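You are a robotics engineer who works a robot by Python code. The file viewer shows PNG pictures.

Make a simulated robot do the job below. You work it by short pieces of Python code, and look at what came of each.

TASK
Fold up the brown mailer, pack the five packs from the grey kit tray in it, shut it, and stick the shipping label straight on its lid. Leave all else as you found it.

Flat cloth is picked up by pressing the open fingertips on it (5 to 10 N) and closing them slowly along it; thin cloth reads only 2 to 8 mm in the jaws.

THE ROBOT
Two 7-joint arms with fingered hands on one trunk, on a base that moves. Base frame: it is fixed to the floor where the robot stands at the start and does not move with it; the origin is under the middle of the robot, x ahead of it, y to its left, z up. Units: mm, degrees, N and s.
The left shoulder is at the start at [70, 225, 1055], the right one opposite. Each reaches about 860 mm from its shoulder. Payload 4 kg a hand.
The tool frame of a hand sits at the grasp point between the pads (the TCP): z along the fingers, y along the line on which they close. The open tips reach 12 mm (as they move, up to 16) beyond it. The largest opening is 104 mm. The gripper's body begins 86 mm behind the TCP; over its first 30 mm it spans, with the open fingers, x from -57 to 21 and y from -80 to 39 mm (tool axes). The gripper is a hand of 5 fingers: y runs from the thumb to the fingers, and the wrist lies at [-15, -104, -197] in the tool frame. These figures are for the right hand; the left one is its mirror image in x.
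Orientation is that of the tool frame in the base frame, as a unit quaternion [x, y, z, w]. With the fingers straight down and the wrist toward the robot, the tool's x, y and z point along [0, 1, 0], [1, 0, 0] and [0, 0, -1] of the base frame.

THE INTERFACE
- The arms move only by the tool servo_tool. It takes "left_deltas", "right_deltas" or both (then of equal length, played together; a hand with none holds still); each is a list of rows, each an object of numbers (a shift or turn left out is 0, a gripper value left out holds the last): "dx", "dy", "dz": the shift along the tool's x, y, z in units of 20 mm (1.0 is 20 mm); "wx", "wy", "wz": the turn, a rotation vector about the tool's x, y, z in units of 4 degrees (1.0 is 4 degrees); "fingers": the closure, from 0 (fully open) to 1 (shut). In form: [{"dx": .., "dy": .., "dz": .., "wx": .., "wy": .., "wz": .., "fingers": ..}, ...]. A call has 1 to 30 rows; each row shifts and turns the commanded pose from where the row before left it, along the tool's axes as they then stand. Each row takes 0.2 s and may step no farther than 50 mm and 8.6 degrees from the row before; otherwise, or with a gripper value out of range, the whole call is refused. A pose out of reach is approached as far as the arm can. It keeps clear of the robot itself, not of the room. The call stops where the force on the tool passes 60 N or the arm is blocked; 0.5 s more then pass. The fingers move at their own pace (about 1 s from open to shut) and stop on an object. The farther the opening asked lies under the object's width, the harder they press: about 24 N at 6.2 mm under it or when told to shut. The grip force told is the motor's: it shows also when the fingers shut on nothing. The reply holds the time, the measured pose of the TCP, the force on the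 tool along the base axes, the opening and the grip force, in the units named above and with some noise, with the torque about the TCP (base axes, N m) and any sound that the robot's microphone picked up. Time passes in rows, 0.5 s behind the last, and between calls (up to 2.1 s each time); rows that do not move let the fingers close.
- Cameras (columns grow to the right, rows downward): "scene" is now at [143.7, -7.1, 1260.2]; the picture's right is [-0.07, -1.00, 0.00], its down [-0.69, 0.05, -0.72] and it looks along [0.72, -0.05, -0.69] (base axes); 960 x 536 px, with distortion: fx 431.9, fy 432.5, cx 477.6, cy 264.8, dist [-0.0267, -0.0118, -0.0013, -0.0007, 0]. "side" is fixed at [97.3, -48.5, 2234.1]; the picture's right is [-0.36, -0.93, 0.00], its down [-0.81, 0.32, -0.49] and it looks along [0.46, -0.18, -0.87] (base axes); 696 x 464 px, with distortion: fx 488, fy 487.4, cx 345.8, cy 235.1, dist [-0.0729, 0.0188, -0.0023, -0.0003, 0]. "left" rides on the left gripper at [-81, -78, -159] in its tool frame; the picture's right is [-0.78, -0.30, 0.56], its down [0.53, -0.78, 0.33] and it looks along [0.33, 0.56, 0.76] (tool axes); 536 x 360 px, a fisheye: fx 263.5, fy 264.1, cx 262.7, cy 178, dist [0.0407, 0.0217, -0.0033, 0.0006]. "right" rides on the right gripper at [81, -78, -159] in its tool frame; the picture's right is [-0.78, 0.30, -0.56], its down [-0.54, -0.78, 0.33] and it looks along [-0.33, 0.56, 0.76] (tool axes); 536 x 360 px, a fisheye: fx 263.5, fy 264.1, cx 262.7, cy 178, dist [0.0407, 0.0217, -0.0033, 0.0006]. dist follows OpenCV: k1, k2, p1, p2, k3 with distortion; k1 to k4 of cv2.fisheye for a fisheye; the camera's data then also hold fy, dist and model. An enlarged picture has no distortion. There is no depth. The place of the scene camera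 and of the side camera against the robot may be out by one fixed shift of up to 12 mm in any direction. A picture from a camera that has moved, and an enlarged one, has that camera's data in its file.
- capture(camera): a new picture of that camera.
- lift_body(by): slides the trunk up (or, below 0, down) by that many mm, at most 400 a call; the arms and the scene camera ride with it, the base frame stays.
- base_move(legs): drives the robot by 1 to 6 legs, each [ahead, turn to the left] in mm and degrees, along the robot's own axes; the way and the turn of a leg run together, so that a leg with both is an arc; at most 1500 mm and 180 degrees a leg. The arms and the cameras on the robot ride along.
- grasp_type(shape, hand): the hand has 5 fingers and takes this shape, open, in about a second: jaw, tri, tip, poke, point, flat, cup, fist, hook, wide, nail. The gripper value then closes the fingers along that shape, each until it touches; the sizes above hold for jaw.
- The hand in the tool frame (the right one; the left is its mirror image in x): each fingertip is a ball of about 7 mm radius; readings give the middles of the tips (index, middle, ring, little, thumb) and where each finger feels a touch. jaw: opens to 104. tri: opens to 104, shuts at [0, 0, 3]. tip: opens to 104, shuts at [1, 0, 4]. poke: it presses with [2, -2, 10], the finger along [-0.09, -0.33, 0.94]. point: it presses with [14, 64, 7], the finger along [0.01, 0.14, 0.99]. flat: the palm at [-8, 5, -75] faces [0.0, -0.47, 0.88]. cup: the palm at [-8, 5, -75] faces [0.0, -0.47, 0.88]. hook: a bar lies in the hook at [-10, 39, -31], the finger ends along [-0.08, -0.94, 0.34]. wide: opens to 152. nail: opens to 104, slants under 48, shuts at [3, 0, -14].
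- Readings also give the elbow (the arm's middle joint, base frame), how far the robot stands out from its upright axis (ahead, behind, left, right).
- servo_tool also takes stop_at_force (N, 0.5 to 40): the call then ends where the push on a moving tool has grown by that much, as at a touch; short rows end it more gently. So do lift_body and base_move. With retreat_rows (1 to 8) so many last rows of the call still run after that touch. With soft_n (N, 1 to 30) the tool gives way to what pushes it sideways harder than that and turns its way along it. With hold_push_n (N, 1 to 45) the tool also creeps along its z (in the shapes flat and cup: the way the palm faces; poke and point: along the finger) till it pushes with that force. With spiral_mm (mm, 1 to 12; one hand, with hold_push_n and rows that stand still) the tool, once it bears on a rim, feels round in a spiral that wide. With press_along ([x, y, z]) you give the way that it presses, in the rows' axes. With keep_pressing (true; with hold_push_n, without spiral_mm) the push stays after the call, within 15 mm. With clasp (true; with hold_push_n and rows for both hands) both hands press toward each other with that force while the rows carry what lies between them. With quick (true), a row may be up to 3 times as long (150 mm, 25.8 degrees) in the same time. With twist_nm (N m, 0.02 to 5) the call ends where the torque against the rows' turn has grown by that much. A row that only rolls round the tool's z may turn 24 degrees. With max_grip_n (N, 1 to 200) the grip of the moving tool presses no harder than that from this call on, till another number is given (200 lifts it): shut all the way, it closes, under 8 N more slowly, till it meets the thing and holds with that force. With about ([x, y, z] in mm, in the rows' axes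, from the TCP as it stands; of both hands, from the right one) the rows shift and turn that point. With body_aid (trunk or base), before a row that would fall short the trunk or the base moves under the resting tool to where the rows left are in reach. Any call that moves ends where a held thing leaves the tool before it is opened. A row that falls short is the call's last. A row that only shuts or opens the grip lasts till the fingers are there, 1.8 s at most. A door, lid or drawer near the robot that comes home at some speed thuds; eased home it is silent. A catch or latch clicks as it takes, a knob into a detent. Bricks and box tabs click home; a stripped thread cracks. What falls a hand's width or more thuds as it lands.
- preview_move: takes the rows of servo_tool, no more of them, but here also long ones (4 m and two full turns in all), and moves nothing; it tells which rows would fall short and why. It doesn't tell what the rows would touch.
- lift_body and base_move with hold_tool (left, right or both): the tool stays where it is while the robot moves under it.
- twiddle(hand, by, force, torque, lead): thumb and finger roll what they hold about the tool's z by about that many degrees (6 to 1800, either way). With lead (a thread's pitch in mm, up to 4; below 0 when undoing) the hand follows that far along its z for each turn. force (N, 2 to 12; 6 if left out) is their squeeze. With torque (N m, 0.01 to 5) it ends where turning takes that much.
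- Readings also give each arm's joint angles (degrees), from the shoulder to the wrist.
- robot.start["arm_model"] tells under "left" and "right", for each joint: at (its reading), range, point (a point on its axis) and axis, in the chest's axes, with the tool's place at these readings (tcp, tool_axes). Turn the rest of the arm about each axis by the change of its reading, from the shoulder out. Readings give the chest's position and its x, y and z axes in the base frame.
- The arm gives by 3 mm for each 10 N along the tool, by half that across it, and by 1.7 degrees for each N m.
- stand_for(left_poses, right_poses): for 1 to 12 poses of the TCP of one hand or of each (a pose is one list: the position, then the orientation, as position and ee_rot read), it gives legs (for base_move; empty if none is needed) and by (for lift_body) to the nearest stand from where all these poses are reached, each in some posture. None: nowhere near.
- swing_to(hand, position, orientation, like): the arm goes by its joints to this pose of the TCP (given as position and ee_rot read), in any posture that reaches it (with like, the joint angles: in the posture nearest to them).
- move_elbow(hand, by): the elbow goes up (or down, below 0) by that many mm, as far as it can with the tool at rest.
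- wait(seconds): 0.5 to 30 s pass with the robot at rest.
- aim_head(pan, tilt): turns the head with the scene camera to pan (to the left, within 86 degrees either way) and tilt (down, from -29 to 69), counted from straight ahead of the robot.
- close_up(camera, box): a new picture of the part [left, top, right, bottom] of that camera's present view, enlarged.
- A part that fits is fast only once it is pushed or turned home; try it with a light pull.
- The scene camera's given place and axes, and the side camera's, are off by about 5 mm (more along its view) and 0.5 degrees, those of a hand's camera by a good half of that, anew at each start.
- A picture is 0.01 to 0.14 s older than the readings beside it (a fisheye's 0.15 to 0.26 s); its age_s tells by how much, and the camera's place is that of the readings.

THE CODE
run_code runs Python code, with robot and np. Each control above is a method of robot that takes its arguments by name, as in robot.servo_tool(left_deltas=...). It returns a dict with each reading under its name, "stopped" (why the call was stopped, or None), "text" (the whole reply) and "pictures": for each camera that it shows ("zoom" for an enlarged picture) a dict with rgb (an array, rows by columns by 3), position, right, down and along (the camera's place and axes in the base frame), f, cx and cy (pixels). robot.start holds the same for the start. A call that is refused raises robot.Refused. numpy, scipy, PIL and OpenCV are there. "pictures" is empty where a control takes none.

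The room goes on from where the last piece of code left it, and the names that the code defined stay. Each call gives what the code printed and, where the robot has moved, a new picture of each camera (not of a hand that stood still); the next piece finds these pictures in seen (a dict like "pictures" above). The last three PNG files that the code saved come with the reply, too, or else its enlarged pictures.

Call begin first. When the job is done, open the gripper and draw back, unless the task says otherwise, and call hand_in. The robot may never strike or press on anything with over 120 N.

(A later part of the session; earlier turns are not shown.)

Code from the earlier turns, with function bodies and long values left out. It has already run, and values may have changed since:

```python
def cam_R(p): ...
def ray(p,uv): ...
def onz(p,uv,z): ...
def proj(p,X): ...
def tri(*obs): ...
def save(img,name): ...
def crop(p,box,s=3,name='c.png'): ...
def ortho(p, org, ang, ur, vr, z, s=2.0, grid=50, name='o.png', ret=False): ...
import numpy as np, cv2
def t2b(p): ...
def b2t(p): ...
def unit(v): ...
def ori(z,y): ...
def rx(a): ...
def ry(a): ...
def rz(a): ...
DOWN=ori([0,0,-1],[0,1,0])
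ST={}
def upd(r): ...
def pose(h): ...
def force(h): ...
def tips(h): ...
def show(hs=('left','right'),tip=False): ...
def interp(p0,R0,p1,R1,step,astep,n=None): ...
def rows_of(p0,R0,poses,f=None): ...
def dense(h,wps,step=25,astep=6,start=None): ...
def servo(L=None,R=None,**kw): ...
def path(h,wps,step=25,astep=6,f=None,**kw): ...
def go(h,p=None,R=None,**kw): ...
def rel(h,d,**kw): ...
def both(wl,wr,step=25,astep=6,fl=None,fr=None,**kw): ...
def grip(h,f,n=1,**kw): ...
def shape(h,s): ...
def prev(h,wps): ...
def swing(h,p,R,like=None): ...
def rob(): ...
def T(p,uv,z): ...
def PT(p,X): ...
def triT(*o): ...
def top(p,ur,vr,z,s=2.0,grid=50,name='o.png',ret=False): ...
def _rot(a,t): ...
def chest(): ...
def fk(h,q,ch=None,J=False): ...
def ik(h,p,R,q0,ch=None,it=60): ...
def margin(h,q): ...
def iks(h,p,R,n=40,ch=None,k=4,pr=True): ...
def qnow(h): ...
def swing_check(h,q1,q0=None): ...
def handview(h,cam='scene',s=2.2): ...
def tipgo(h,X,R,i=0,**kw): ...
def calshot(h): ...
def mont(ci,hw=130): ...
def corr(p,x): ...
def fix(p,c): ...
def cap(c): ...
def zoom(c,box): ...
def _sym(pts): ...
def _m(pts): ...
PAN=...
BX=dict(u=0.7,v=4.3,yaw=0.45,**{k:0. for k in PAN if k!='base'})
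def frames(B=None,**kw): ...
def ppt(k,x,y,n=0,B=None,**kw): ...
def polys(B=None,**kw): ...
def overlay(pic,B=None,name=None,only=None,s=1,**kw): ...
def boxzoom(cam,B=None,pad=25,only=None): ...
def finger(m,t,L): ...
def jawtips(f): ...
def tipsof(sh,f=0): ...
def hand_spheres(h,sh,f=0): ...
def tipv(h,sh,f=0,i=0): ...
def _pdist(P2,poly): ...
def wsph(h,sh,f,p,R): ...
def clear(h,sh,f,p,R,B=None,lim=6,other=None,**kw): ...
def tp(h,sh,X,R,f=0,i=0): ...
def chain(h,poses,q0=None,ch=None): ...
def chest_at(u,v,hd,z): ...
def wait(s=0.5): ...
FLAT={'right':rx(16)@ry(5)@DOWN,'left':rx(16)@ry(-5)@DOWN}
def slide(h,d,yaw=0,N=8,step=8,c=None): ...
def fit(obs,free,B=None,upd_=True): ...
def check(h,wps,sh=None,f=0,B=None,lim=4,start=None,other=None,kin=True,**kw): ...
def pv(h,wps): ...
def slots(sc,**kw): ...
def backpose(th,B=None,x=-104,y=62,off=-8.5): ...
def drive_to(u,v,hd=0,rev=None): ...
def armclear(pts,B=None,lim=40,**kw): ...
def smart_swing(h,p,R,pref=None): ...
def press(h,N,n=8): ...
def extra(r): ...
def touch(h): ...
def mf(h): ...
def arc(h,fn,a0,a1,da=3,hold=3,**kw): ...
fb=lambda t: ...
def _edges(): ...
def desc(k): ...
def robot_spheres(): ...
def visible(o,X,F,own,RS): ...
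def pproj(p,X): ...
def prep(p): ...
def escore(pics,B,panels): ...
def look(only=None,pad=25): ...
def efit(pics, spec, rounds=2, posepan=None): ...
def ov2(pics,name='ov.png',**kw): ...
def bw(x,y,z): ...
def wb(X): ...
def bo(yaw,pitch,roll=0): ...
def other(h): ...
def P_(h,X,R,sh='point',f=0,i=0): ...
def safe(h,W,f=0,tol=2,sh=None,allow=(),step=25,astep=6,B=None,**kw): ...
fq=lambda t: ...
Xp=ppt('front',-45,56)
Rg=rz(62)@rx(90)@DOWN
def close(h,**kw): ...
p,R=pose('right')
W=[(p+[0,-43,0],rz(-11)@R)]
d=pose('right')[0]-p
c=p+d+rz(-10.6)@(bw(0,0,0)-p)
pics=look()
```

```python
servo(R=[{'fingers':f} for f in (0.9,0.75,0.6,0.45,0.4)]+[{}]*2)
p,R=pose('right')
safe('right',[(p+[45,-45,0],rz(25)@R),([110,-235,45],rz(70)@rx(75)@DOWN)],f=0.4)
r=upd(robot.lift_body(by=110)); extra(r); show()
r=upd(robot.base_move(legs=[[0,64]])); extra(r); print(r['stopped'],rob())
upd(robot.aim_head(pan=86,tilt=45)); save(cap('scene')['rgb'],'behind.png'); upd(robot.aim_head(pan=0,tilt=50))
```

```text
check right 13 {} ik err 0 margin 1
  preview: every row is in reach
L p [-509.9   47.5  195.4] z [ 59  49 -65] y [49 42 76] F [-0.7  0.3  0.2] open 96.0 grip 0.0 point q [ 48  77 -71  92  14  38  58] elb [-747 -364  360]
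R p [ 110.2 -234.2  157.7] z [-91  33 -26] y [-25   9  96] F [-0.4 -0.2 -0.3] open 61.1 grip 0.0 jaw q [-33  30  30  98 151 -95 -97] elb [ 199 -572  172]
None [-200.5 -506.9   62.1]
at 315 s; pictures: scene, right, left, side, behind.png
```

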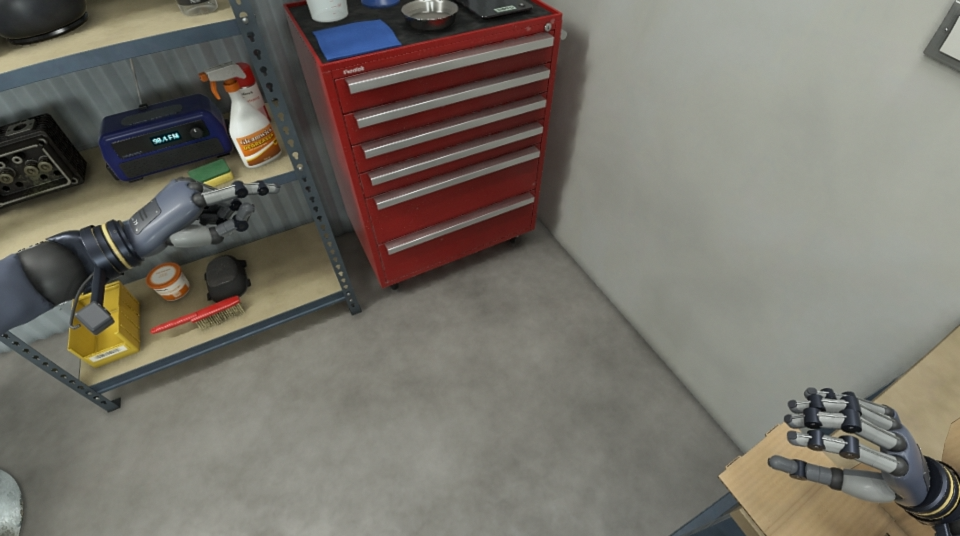

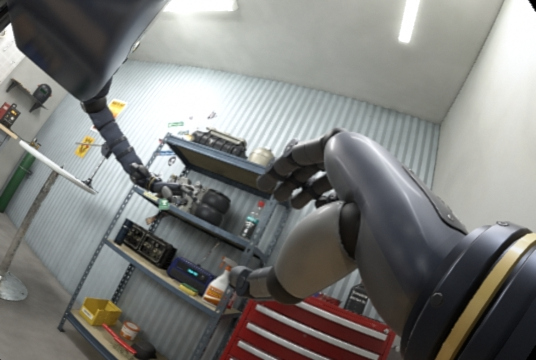

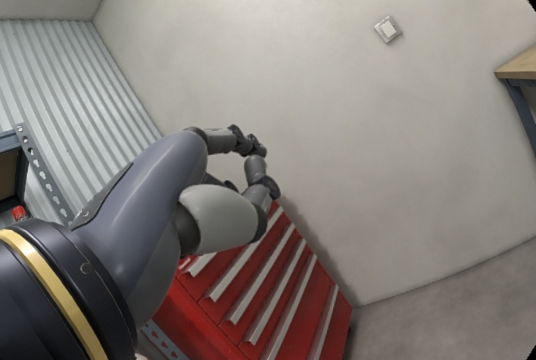

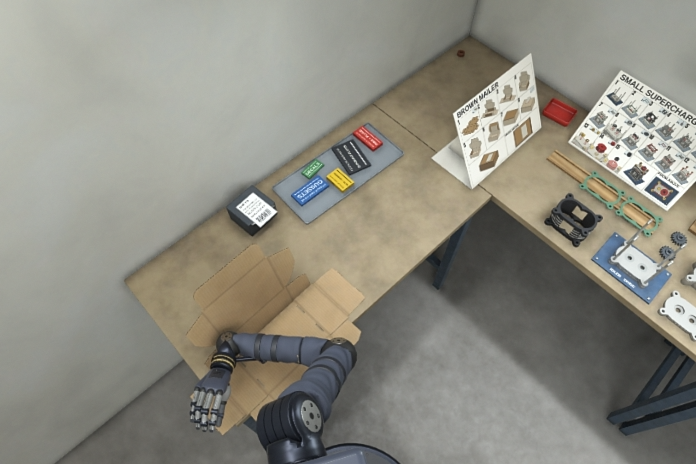

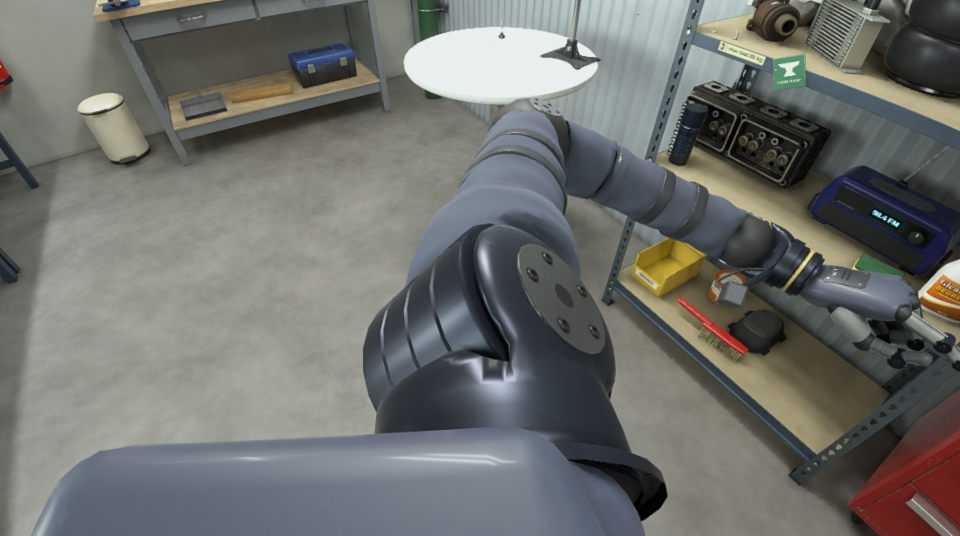

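```python
r=upd(robot.base_move(legs=[[-215,0],[0,-62]])); extra(r); print(r['stopped'],rob())
if abs(rob()[2])>1: upd(robot.base_move(legs=[[0,float(-rob()[2])]])); print(rob())
show(); print(chest()[0])
pics=look(); efit(pics,{'pose':4,'back':5,'lid':4}); ov2(pics)
for nm,h,(p,R) in [('holdL','left',P_('left',bw(-10,15,9),bo(-80,5))),('holdR','right',P_('right',bw(10,15,9),bo(80,5))),('front0','right',P_('right',ppt('front',-30,60,-9),bo(30,80))),('front125','right',P_('right',ppt('front',-30,60,-9,front=125),bo(30,30)))]:
    print(nm); iks(h,p,R,k=2)
```

```text
None [  -9.2 -607.8    0.7]
L p [-321.6  -58.5  196.2] z [ 59  49 -64] y [49 42 77] F [-0.5  0.2 -0.5] open 96.0 grip 0.1 point q [ 48  77 -71  92  14  39  59] elb [-551 -467  361]
R p [ 302.  -335.7  158.1] z [-91  32 -26] y [-25   9  96] F [-0.  -0.6 -1.1] open 61.1 grip 0.0 jaw q [-33  29  31  98 151 -95 -97] elb [ 390 -674  170]
[  -8.6 -606.2  418.3]
{'u': -28.2, 'v': -11.4, 'yaw': 2.8, 'back': 84.5, 'eBL': 1.0, 'eBR': 3.0, 'lid': -7.5, 'dL': 1.5, 'dR': 3.0}
holdL
  margin 51 [ 65  28 -88  59 -64  46 114] elbow [-372 -265  293] wrist [-229  -10  188]
  margin 50 [ 60  27 -76  59 105 -51 -64] elbow [-369 -275  270] wrist [-229  -10  188]
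holdR
  margin 44 [ 66  21 -88  52 -61  49 108] elbow [ 315 -245  293] wrist [171  10 188]
  margin 44 [ 66  21 -87  52 117 -50 -71] elbow [ 315 -247  290] wrist [171   9 188]
front0
  margin 36 [  9  13 -56  46  28  75  -5] elbow [ 273 -474   99] wrist [ 153 -320 -143]
  margin 36 [  8  13 -55  46  28  75  -5] elbow [ 273 -475   98] wrist [ 153 -320 -143]
front125
  margin 34 [ 34  44 -76 110 -21 -33  75] elbow [ 431 -390  213] wrist [ 162 -254  138]
  margin 34 [ 46  45 -91 110 -27 -37  90] elbow [ 435 -355  248] wrist [ 162 -254  138]
at 320 s; pictures: scene, right, left, side, ov.png
```

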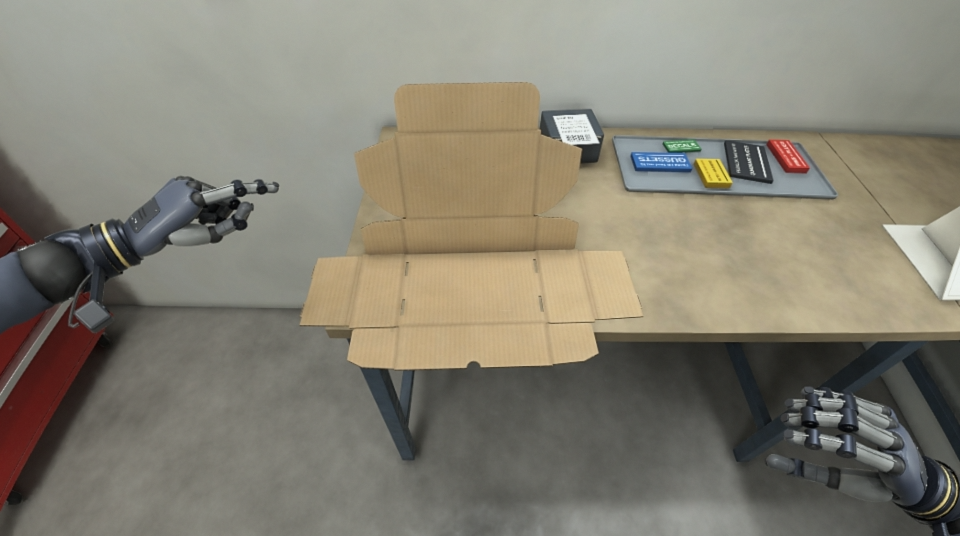

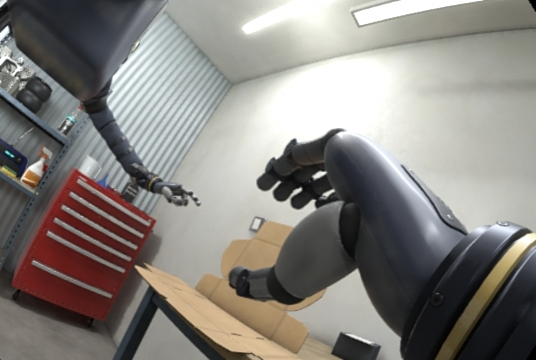

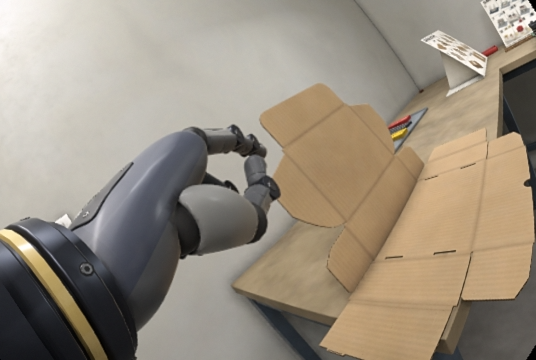

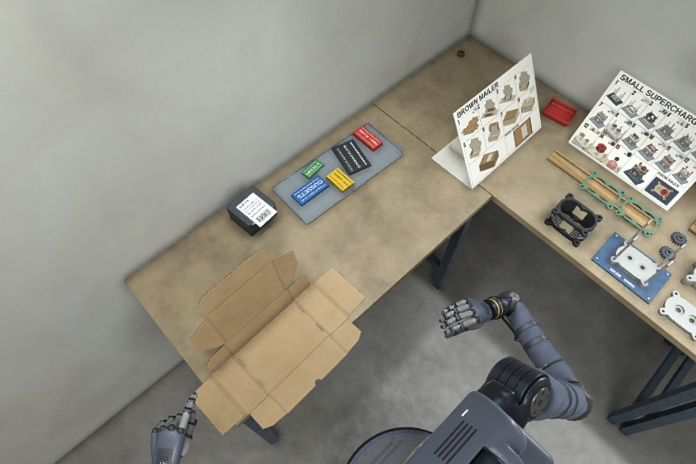

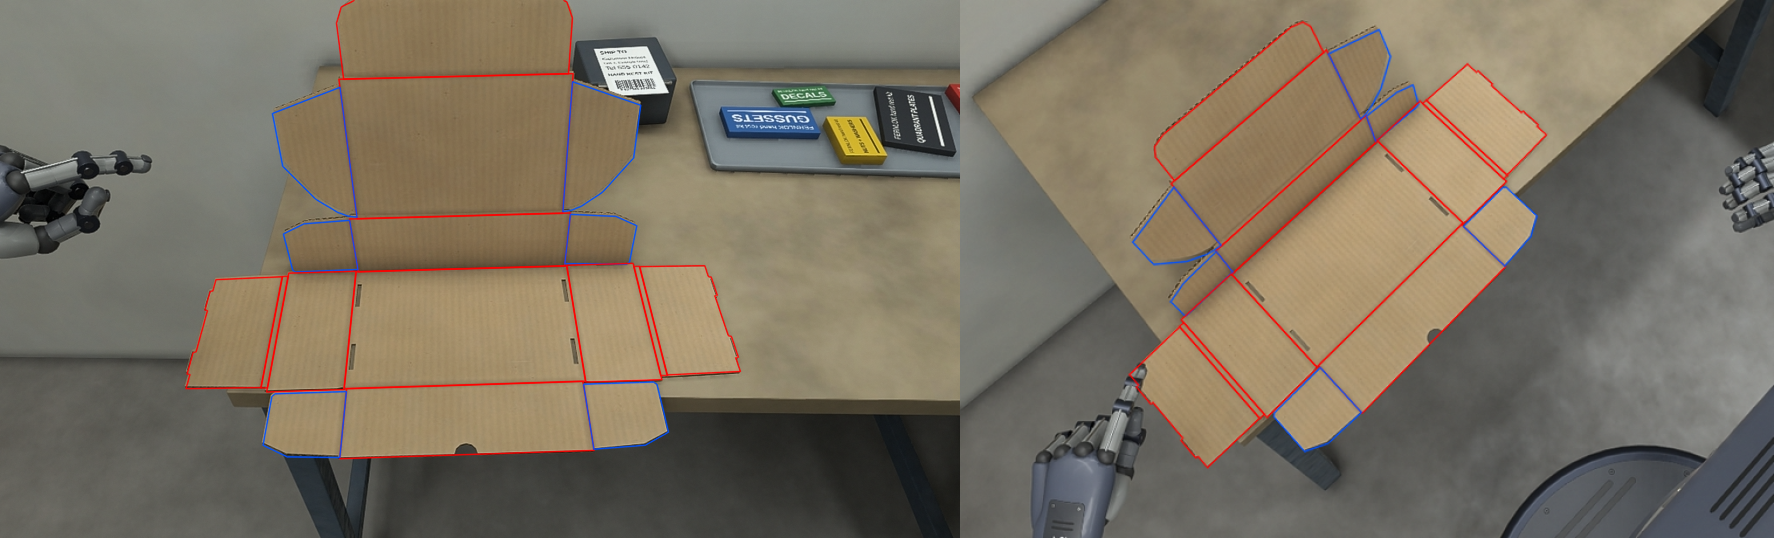

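```python
def sweep_check(legs):
    C,r=robot_spheres(); u,v,hd=rob(); c0=np.array([u,v,0]); L=(C-c0)@rz(hd); worst=(999,None); F=frames()
    for d,t in legs:
        n=int(max(abs(d)/20,abs(t)/3,1))
        for i in range(n):
            hd+=t/n; c0=c0+rz(hd)@[0,d/n,0]; W=c0+L@rz(hd).T
            for k,(o,Q) in F.items():
                l=(W-o)@Q; dd=(np.hypot(_pdist(l[:,:2],PAN[k][3]),l[:,2])-r).min()
                if dd<worst[0]: worst=(round(dd),k)
            for nm,lo,hi in OBST:
                dd=(np.linalg.norm(np.maximum(np.maximum(np.array(lo)-W,W-np.array(hi)),0),axis=1)-r).min()
                if dd<worst[0]: worst=(round(dd),nm)
    print('sweep',worst); return worst[0]
OBST=[('table',(-266,-103,-80),(850,520,0)),('table2',(825,-2000,-80),(1500,520,150)),('disp',(125,300,0),(275,500,85)),('card',(800,-50,0),(1200,170,360)),('wall',(-2000,520,-800),(2000,600,1500))]
BX.update(back=82,lid=-3)
pics=look(); efit(pics,{'back':4,'lid':5,'eBL':5,'eBR':5,'dL':5,'dR':5,'tuck':5,'pose':1},rounds=2)
zz=[zoom('side',[185,245,305,385]),zoom('scene',[345,190,600,270])]
overlay(zz[0],name='a.png'); overlay(zz[1],name='b.png')
```

```text
{'u': -28.5, 'v': -10.8, 'yaw': 2.6, 'back': 81.0, 'eBL': 4.0, 'eBR': 4.5, 'lid': -5.5, 'dL': 1.5, 'dR': 3.5, 'tuck': 8.0}
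at 320 s; pictures: a.png, b.png
```

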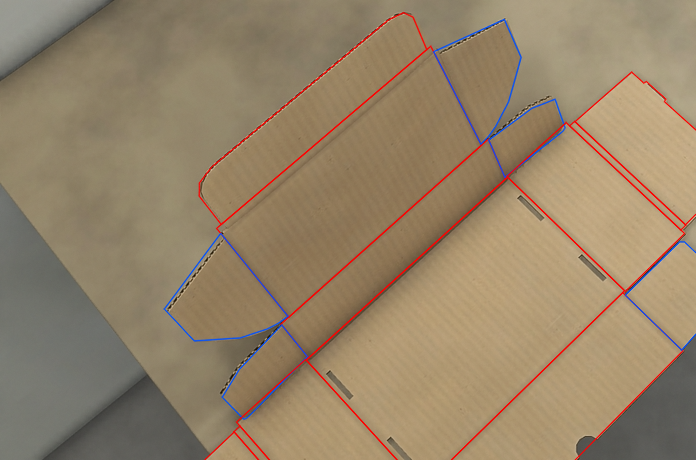

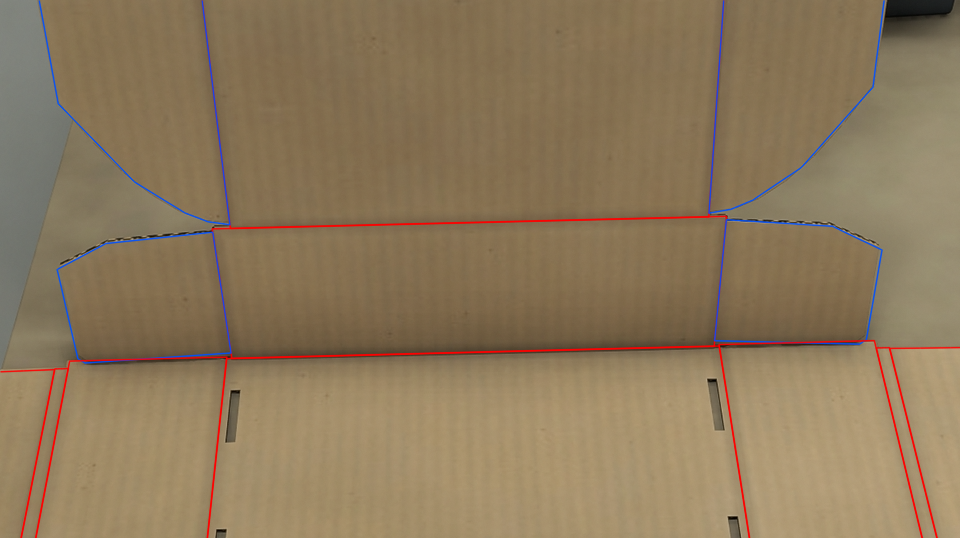

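```python
BX.update(eBL=1,eBR=2,tuck=1,lid=-4,back=80.5)
Rhold=bo(20,0)@DOWN.T@FLAT['right']
smart_swing('right',np.array([170,-170,170.]),Rhold,pref=np.array([35,45,-50,120,30,-50,20])); show('right')
shape('right','flat'); wait()
phold=tp('right','flat',bw(-15,10,9),Rhold,i=1)
ch=chest_at(-9,-495,0,335)
def fb2(t):
    X=ppt('back',-100,62,-8.5,back=t)
    R=rz(BX['yaw']+np.interp(t,[70,125],[-8,-24]))@rx(np.interp(t,[70,125],[20,45]))@rz(-90)@rx(52)@DOWN
    return P_('left',X,R)
PS=[fb2(t) for t in range(70,126,10)]
o=iks('left',*PS[0],ch=ch,k=2); iks('right',phold,Rhold,ch=ch,k=2)
if o:
  for t,(p,R),c in zip(range(70,126,10),PS,chain('left',PS,o[0][1],ch)): print(t,clear('left','point',0,p,R,back=t,lim=15),'e%.0f m%.0f'%c[:2],np.round(c[4]))
def fear(k,h,t,r=55,z=45,yaw0=-8,yaw1=12,pitch=38,off=-9,roll=0):
    sg=1 if k in('eBL','eFR') else -1
    X=ppt(k,sg*z,r,off,**{k:t}); s=-1 if h=='left' else 1
    return P_(h,X,bo(s*(90-np.interp(t,[0,120],[yaw0,yaw1])),pitch,roll))
PS=[fear('eBL','left',t) for t in range(-10,131,20)]
o=iks('left',*PS[0],ch=ch,k=2)
for t,(p,R) in zip(range(-10,131,20),PS): print(t,clear('left','point',0,p,R,back=88,eBL=t,lim=15,other=('right','flat',0,phold,Rhold)))
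```

```text
no swing
R p [ 302.  -335.7  158.1] z [-91  32 -26] y [-25   9  96] F [-0.  -0.6 -1.1] open 61.1 grip 0.0 jaw q [-33  29  31  98 151 -95 -97] elb [ 390 -674  170]
  no IK
  margin 18 [ 51  33 -98 126  -6 -72  86] elbow [ 378 -205  150] wrist [  70 -226  120]
  margin 18 [ 32  32 -79 126  -8 -70  68] elbow [ 376 -269   92] wrist [  70 -226  120]
  no IK
-10 {'eBL': ('index2', 6.5)}
10 {'eBL': ('indextip', 6.8)}
30 {'eBL': ('indextip', 6.2)}
50 {'eBL': ('indextip', 5.0)}
70 {'eBL': ('indextip', 3.2)}
90 {'eBL': ('indextip', 1.0)}
110 {'eBL': ('indextip', -1.2)}
130 {'eBL': ('indextip', -3.0)}
at 321 s; pictures: scene, right, side
```

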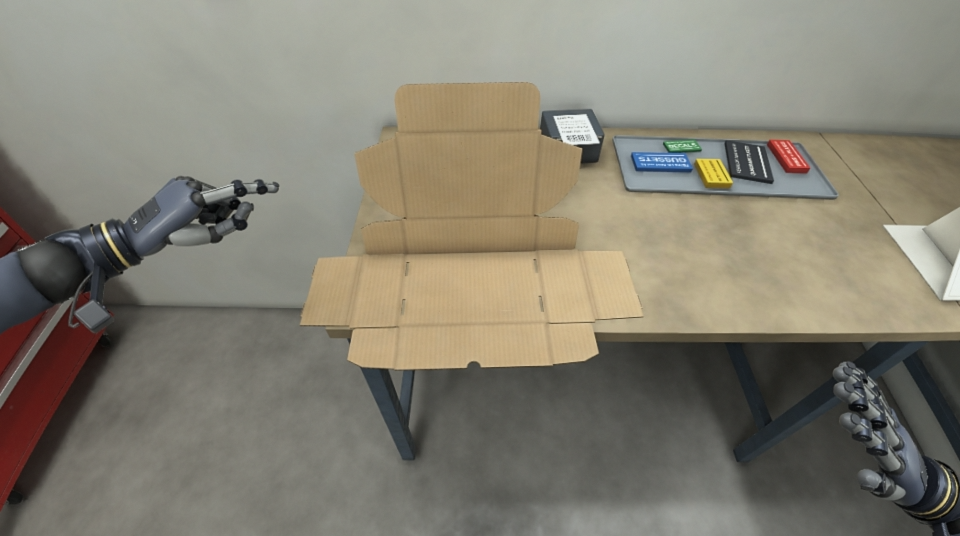

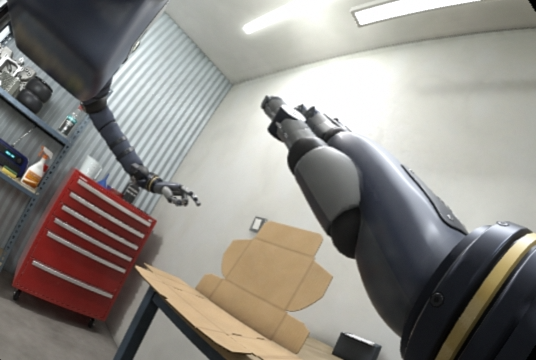

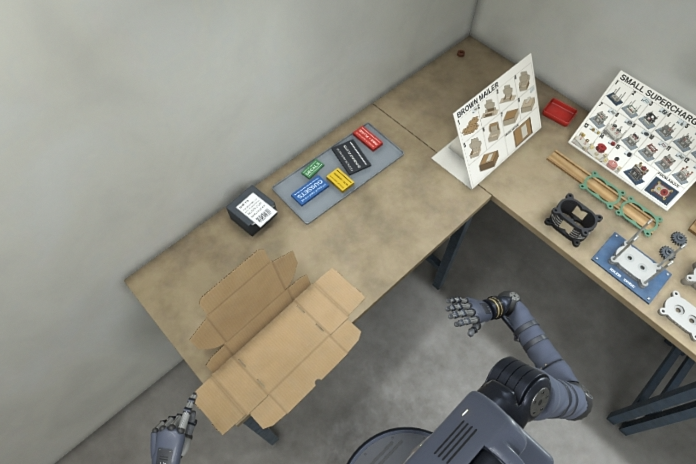

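```python
shape('right','jaw')
Xp=ppt('front',-45,58); Xp[2]=3.5; print(Xp)
Rg=rz(35)@rx(90)@DOWN
safe('right',[([140,-250,30],rz(55)@rx(85)@DOWN),(Xp+[35,-60,0],Rg),(Xp,Rg)]); go('right',Xp,Rg)
close('right'); show('right')
p,R=pose('right'); W=[(p+[6,-44,0],rz(-2.6)@R)]; assert pv('right',W)
path('right',W,step=3,astep=1)
servo(R=[{'fingers':f} for f in (0.9,0.75,0.6,0.45,0.4)]+[{}]*2)
BX.update(u=BX['u']+12,v=BX['v']-43,yaw=0)
p,R=pose('right')
safe('right',[(p+[45,-50,0],R),([170,-240,60],rz(45)@rx(60)@DOWN),([200,-170,130],rz(35)@rx(16)@DOWN)],f=0.4); show('right')
pics=look(); efit(pics,{'pose':5,'back':4,'lid':4}); ov2(pics)
```

```text
[  22.7 -146.6    3.5]
check right 40 {} ik err 0 margin 9
  preview: every row is in reach
R p [  21.7 -144.4    3.8] z [-57  82   0] y [  0   0 100] F [-0.5  0.4  1. ] open 4.1 grip 24.5 jaw q [  -4   -3   -9   59  157  -74 -160] elb [ 197 -539   90]
  preview: every row is in reach
check right 30 {} ik err 21 margin 0
  preview: right hand would fall short: row 5 (row 5: joint 5 at its end (1 is at the shoulder); short by 24.0 mm and 11.0 degrees; another posture of the arm reaches the last pose; with body_aid the robot looks for a place from which the rows are in reach)
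Traceback (most recent call last):
  File "code49", line 12, in <module>
    safe('right',[(p+[45,-50,0],R),([170,-240,60],rz(45)@rx(60)@DOWN),([200,-170,130],rz(35)@rx(16)@DOWN)],f=0.4); show('right')
    ~~~~^^^^^^^^^^^^^^^^^^^^^^^^^^^^^^^^^^^^^^^^^^^^^^^^^^^^^^^^^^^^^^^^^^^^^^^^^^^^^^^^^^^^^^^^^^^^^^^^^^^^^^^^^
  File "code41", line 12, in safe
    assert ok and not bad,bad
           ^^^^^^^^^^^^^^
AssertionError: {}
at 339 s; pictures: scene, right, side
```

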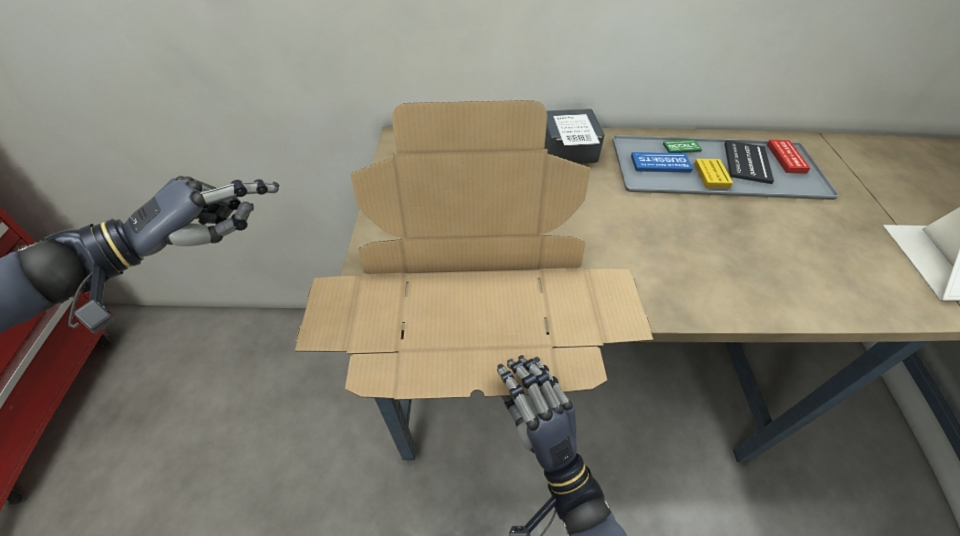

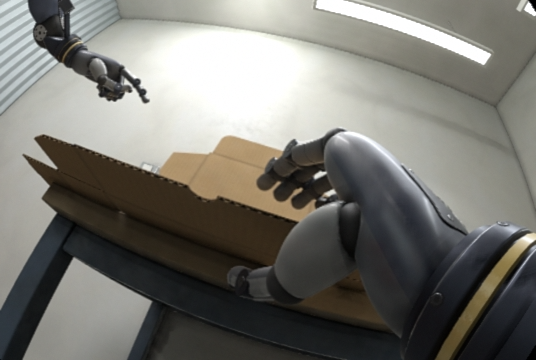

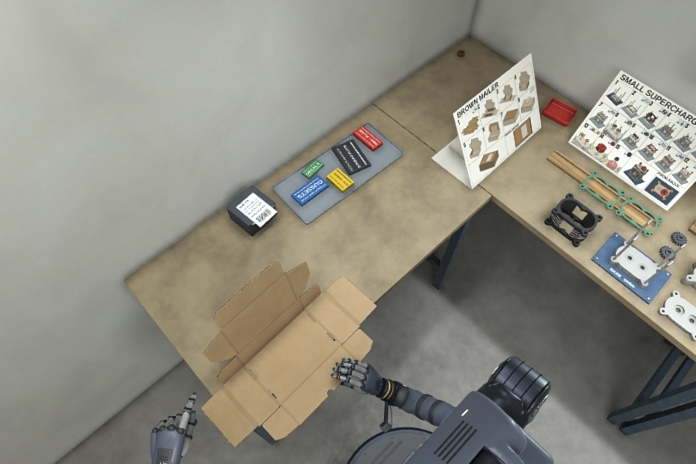

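```python
p,R=pose('right')
safe('right',[(p+[45,-50,0],R),([260,-230,120],rz(50)@rx(62)@DOWN)],f=0.4); show('right')
res=[]
for pp,RR in [([300,-150,150],rz(30)@rx(30)@DOWN),([300,-200,150],rz(40)@rx(45)@DOWN),([280,-150,150],rz(30)@rx(16)@DOWN)]:
    for o in iks('right',pp,RR,n=30,pr=False):
        if o[1][1]<85 and abs(o[1][4])<70: res.append((swing_check('right',o[1]),pp,RR,o[1],o[0]))
res.sort(key=lambda x:x[0][0]+2*x[0][1]-2*min(x[4],30))
for x in res[:6]: print(np.round(x[0]),x[1],np.round(x[3]),round(x[4]))
pics=look(); efit(pics,{'pose':5,'back':4,'lid':4}); ov2(pics)
```

```text
check right 30 {} ik err 0 margin 0
  preview: every row is in reach
R p [ 262.6 -229.6  120.9] z [-68  56 -47] y [-36  30  88] F [ 0.5 -0.3  0.4] open 61.4 grip 0.0 jaw q [ -32   32   20  107  141  -59 -103] elb [ 395 -664  172]
[ 28.   0. 121.] [300, -150, 150] [ -6.  14.  33. 125.  66. -76. -40.] 19
[ 32.   0. 121.] [300, -150, 150] [  12.   -6.   48.  125.   53. -101.  -55.] 14
[ 31.   0. 121.] [300, -150, 150] [  16.  -10.   52.  125.   49. -106.  -58.] 9
[ 47.   0. 121.] [280, -150, 150] [  6.  10.  28. 128.  48. -96. -33.] 16
[ 47.   0. 121.] [280, -150, 150] [  6.   9.  28. 128.  48. -96. -33.] 16
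[ 46.   0. 121.] [280, -150, 150] [  4.  13.  27. 128.  50. -93. -30.] 16
{'u': -23.2, 'v': -57.7, 'yaw': 2.8, 'back': 79.0, 'eBL': 1.0, 'eBR': 2.0, 'lid': 1.0, 'dL': 1.5, 'dR': 3.5, 'tuck': 1.0}
at 341 s; pictures: scene, right, side, ov.png
```

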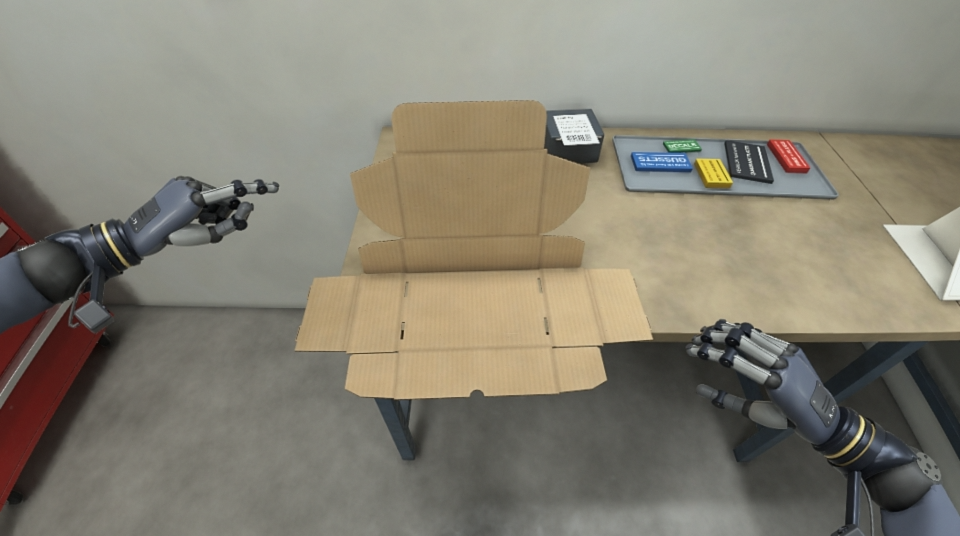

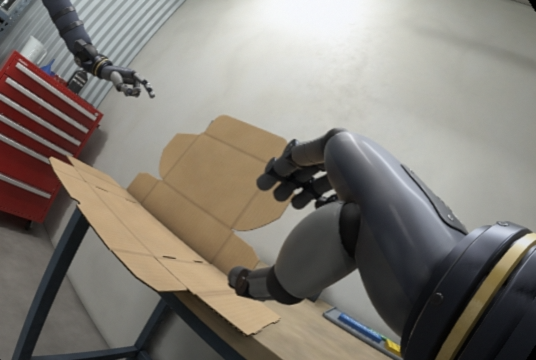

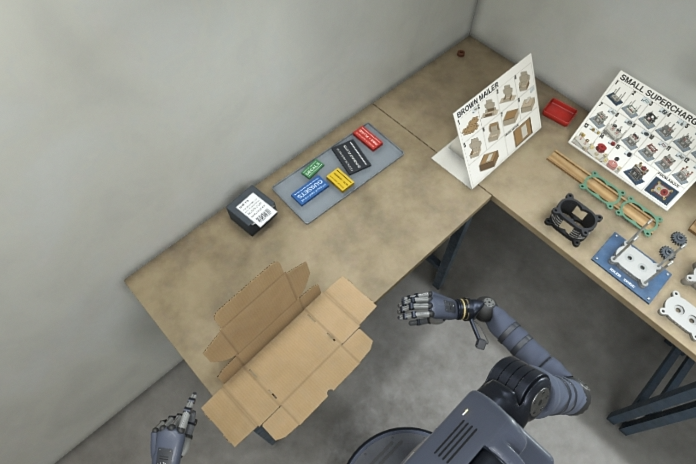

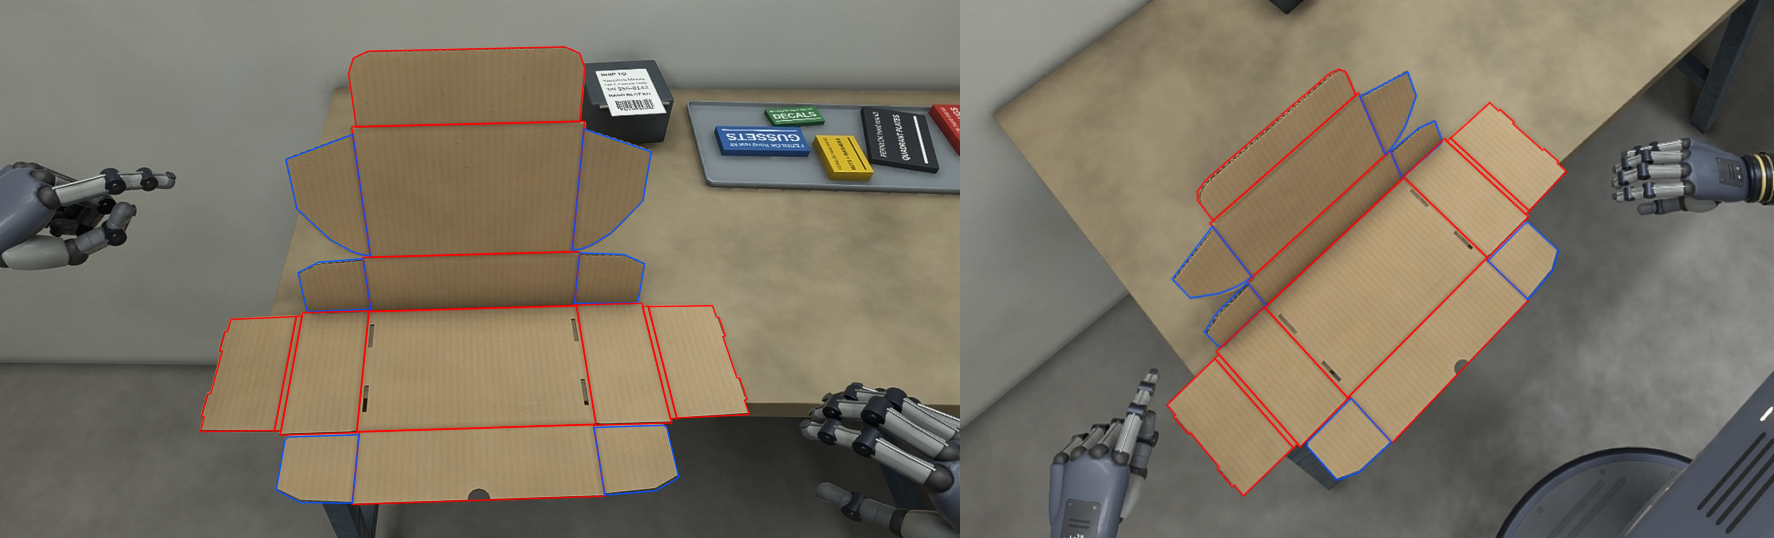

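```python
safe('right',[([260,-150,150],rz(45)@rx(25)@DOWN)],f=0.4)
r=upd(robot.move_elbow(hand='right',by=120)); extra(r); show('right')
safe('left',[([-500,-170,170],rz(-55)@rx(45)@DOWN)]); show('left')
legs=[[105,0],[0,-20.7]]
assert sweep_check(legs)>30
r=upd(robot.base_move(legs=legs)); extra(r); print(r['stopped'],rob())
upd(robot.aim_head(pan=20,tilt=50)); show()
BX.update(lid=0,back=80)
Rhold=bo(25,0)@DOWN.T@FLAT['right']; phold=tp('right','flat',bw(-15,20,9),Rhold,i=1)
ch=(chest()[0]+[0,0,-70],chest()[1])
PS=[fb2(t) for t in range(70,126,10)]
o=iks('left',*PS[0],ch=ch,k=2); iks('right',phold,Rhold,ch=ch,k=2)
for t,(p,R),c in zip(range(70,126,10),PS,chain('left',PS,o[0][1],ch)): print(t,clear('left','point',0,p,R,back=t,lim=15),'e%.0f m%.0f'%c[:2],np.round(c[4]))
```

```text
check right 9 {} ik err 0 margin 23
  preview: every row is in reach
  >> right hand out of reach, approached as far as the arm can: row 1
R p [ 258.5 -148.2  149.2] z [-30  30 -90] y [-64  64  43] F [-0.4  0.4 -0.4] open 61.4 grip 0.0 jaw q [ 31  88 -58 121 125 -11 -54] elb [ 548 -509  404]
check left 22 {} ik err 0 margin 40
  preview: every row is in reach
L p [-498.7 -168.7  169.8] z [ 58  41 -70] y [57 41 71] F [-0.   0.2 -0.8] open 96.0 grip 0.0 point q [ 38  87 -72  69  11  75  59] elb [-561 -517  398]
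sweep (55, 'dL')
None [  -8.4 -498.1  -20.3]
L p [-313.3   83.1  170.4] z [ 69  17 -71] y [69 17 71] F [0.4 0.6 1.1] open 96.0 grip 0.2 point q [ 38  87 -72  68  11  76  59] elb [-491 -221  395]
R p [ 402.5 -166.1  150.1] z [-17  39 -90] y [-37  83  43] F [-0.3  0.1  0.1] open 61.4 grip 0.1 jaw q [ 32  88 -58 121 125 -11 -54] elb [ 542 -606  400]
  margin 32 [ 44  63 -77  57   2  83  35] elbow [-421 -148  232] wrist [-384  102   52]
  margin 32 [ 47  63 -83  58   5  83  33] elbow [-420 -144  238] wrist [-383  102   52]
  margin 28 [ 37  20 -86 116   2 -56  53] elbow [ 382 -367   98] wrist [  95 -252  120]
  margin 28 [ 20  16 -69 116   4 -57  32] elbow [ 339 -430   50] wrist [  95 -252  120]
70 {'back': ('index2', -1.5), 'eBL': ('index1', -2.4), 'lid': ('index2', 3.8), 'dL': ('index2', 4.0)} e0 m32 [-384.  102.   52.]
80 {'back': ('index2', 0.0), 'eBL': ('index2', 0.3), 'lid': ('index2', 4.6), 'dL': ('index2', 5.3)} e0 m30 [-380.  106.   59.]
90 {'back': ('indextip', 0.5), 'eBL': ('index2', 2.5), 'lid': ('index2', 5.9), 'dL': ('index2', 7.2)} e0 m29 [-376.  108.   64.]
100 {'back': ('indextip', 0.5), 'eBL': ('index2', 3.9), 'lid': ('index2', 7.3), 'dL': ('index2', 8.6)} e0 m27 [-371.  109.   67.]
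110 {'back': ('indextip', 0.5), 'eBL': ('index2', 5.1), 'lid': ('index2', 8.9), 'dL': ('index2', 10.2)} e0 m26 [-365.  110.   68.]
120 {'back': ('indextip', 0.5), 'eBL': ('index2', 6.0), 'lid': ('index3', 10.0), 'dL': ('index2', 11.8)} e0 m24 [-359.  111.   68.]
at 353 s; pictures: scene, right, left, side
```

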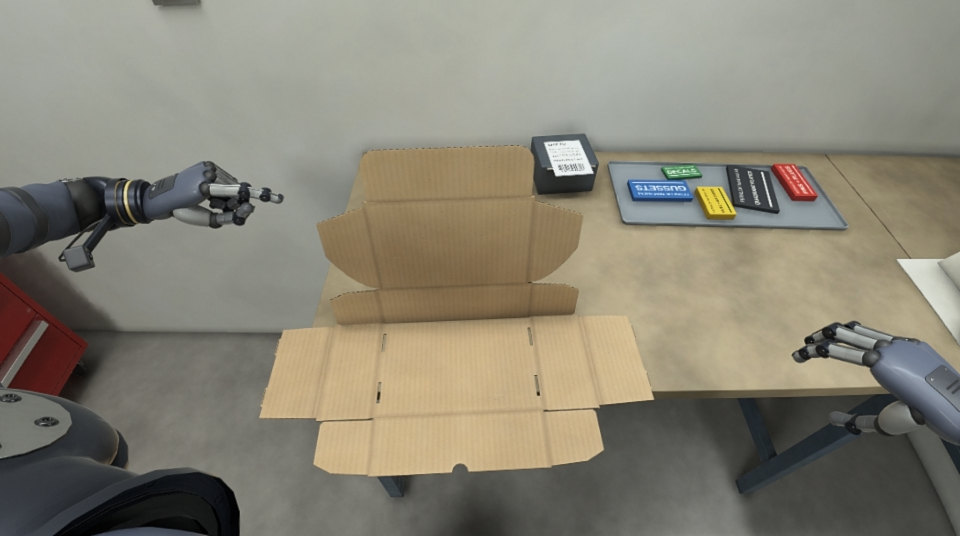

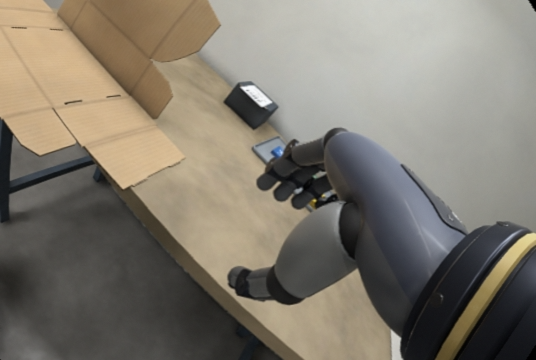

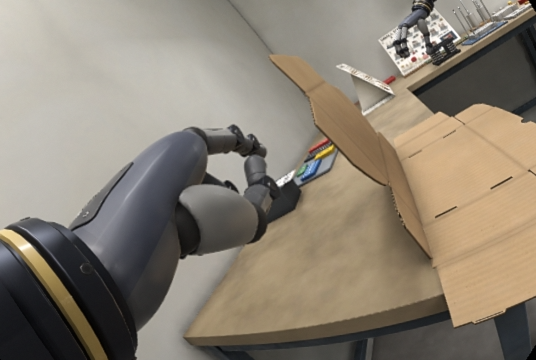

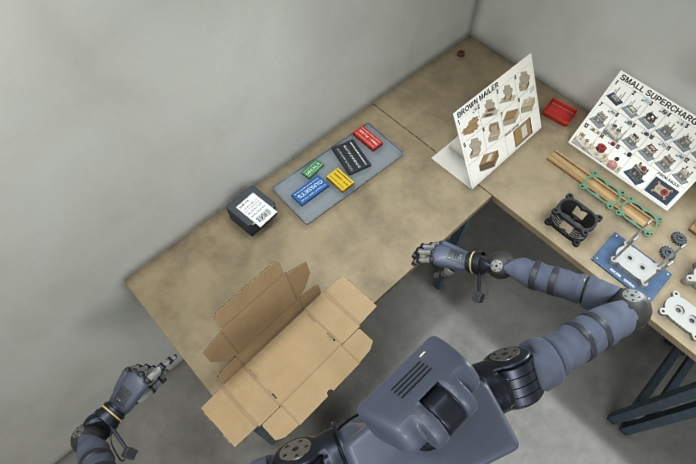

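```python
r=upd(robot.move_elbow(hand='right',by=-120)); r=upd(robot.move_elbow(hand='left',by=-90))
r=upd(robot.lift_body(by=-50)); shape('right','flat'); show()
def hold_flat(h,X,R,N=15):
    p=tp(h,'flat',X,R,i=1)
    safe(h,[(p+[0,0,70],R),(p+[0,0,14],R)])
    rel(h,[0,0,-22],step=3,stop_at_force=3); press(h,N,10); show(h,True)
hold_flat('right',bw(-15,20,9),Rhold)
p,R=fb2(64)
safe('left',[(p+rz(BX['yaw'])@[-130,15,30],R),(p,R)],tol=1)
a=64
for b in (90,105,116,124):
    arc('left',fb2,a,b); a=b; n=frames(back=b)['back'][1][:,2]
    print(b,'Fn %.2f'%(mf('left')@n),'hold',mf('right'),touch('left'))
wait(2); print(mf('left'))
arc('left',fb2,a,76,da=4)
BX['back']=89; pics=look(); efit(pics,{'pose':2,'back':6,'lid':4}); ov2(pics)
```

```text
L p [-314.6   83.9  120.5] z [ 69  17 -71] y [69 17 71] F [ 0.7 -0.1  0.1] open 96.0 grip 0.1 point q [-12  70   7  68 -22  78  78] elb [-489 -256  261]
R p [ 402.5 -166.7  100.5] z [-17  39 -90] y [-37  83  43] F [0.3 0.5 0.8] open 95.8 grip 0.1 flat q [-15  66   3 121  93 -33 -34] elb [ 504 -634  240]
check right 48 {} ik err 0 margin 9
  preview: every row is in reach
STOPPED: stopped in row 8 (right hand): the force on the tool changed by as much as was asked; the commanded pose now lies on the row's line, as far along as the tool got
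R p [  -6.2 -127.7  -45.5] z [-22  26 -94] y [-44  83  33] F [ 0.6 -0.9 15.3] open 0.0 grip 0.0 flat q [  4  11 -55 112   3 -49  12] elb [ 282 -499   41]
   tips [[-53.6, -60.6, 10.3], [-40.5, -37.7, 9.3], [-15.2, -34.9, 8.3], [15.8, -46.2, 9.5], [-56.4, -112.5, 21.3]]
check left 23 {} ik err 2 margin 0
  preview: every row is in reach
  >> left hand out of reach, approached as far as the arm can: row 5 (row 5: joint 6 at its end (1 is at the shoulder); short by 5.0 mm and 2.0 degrees)
90 Fn -0.27 hold [-0.1  1.2 15.9] -
105 Fn -1.16 hold [-0.4  1.3 16.1] [[-18.0, 68.7, -3.4], -, -, -, -]
116 Fn -1.42 hold [ 0.2  1.6 15.9] [[-18.8, 69.1, 5.3], -, -, -, -]
124 Fn -2.71 hold [-0.4  1.2 16.2] [[-17.9, 67.8, 5.5], -, -, -, -]
[0.2 1.6 1.7]
{'u': -23.3, 'v': -56.4, 'yaw': 2.9, 'back': 96.0, 'eBL': 1.0, 'eBR': 2.0, 'lid': -1.0, 'dL': 1.5, 'dR': 3.5, 'tuck': 1.0}
at 385 s; pictures: scene, right, left, side, ov.png
```

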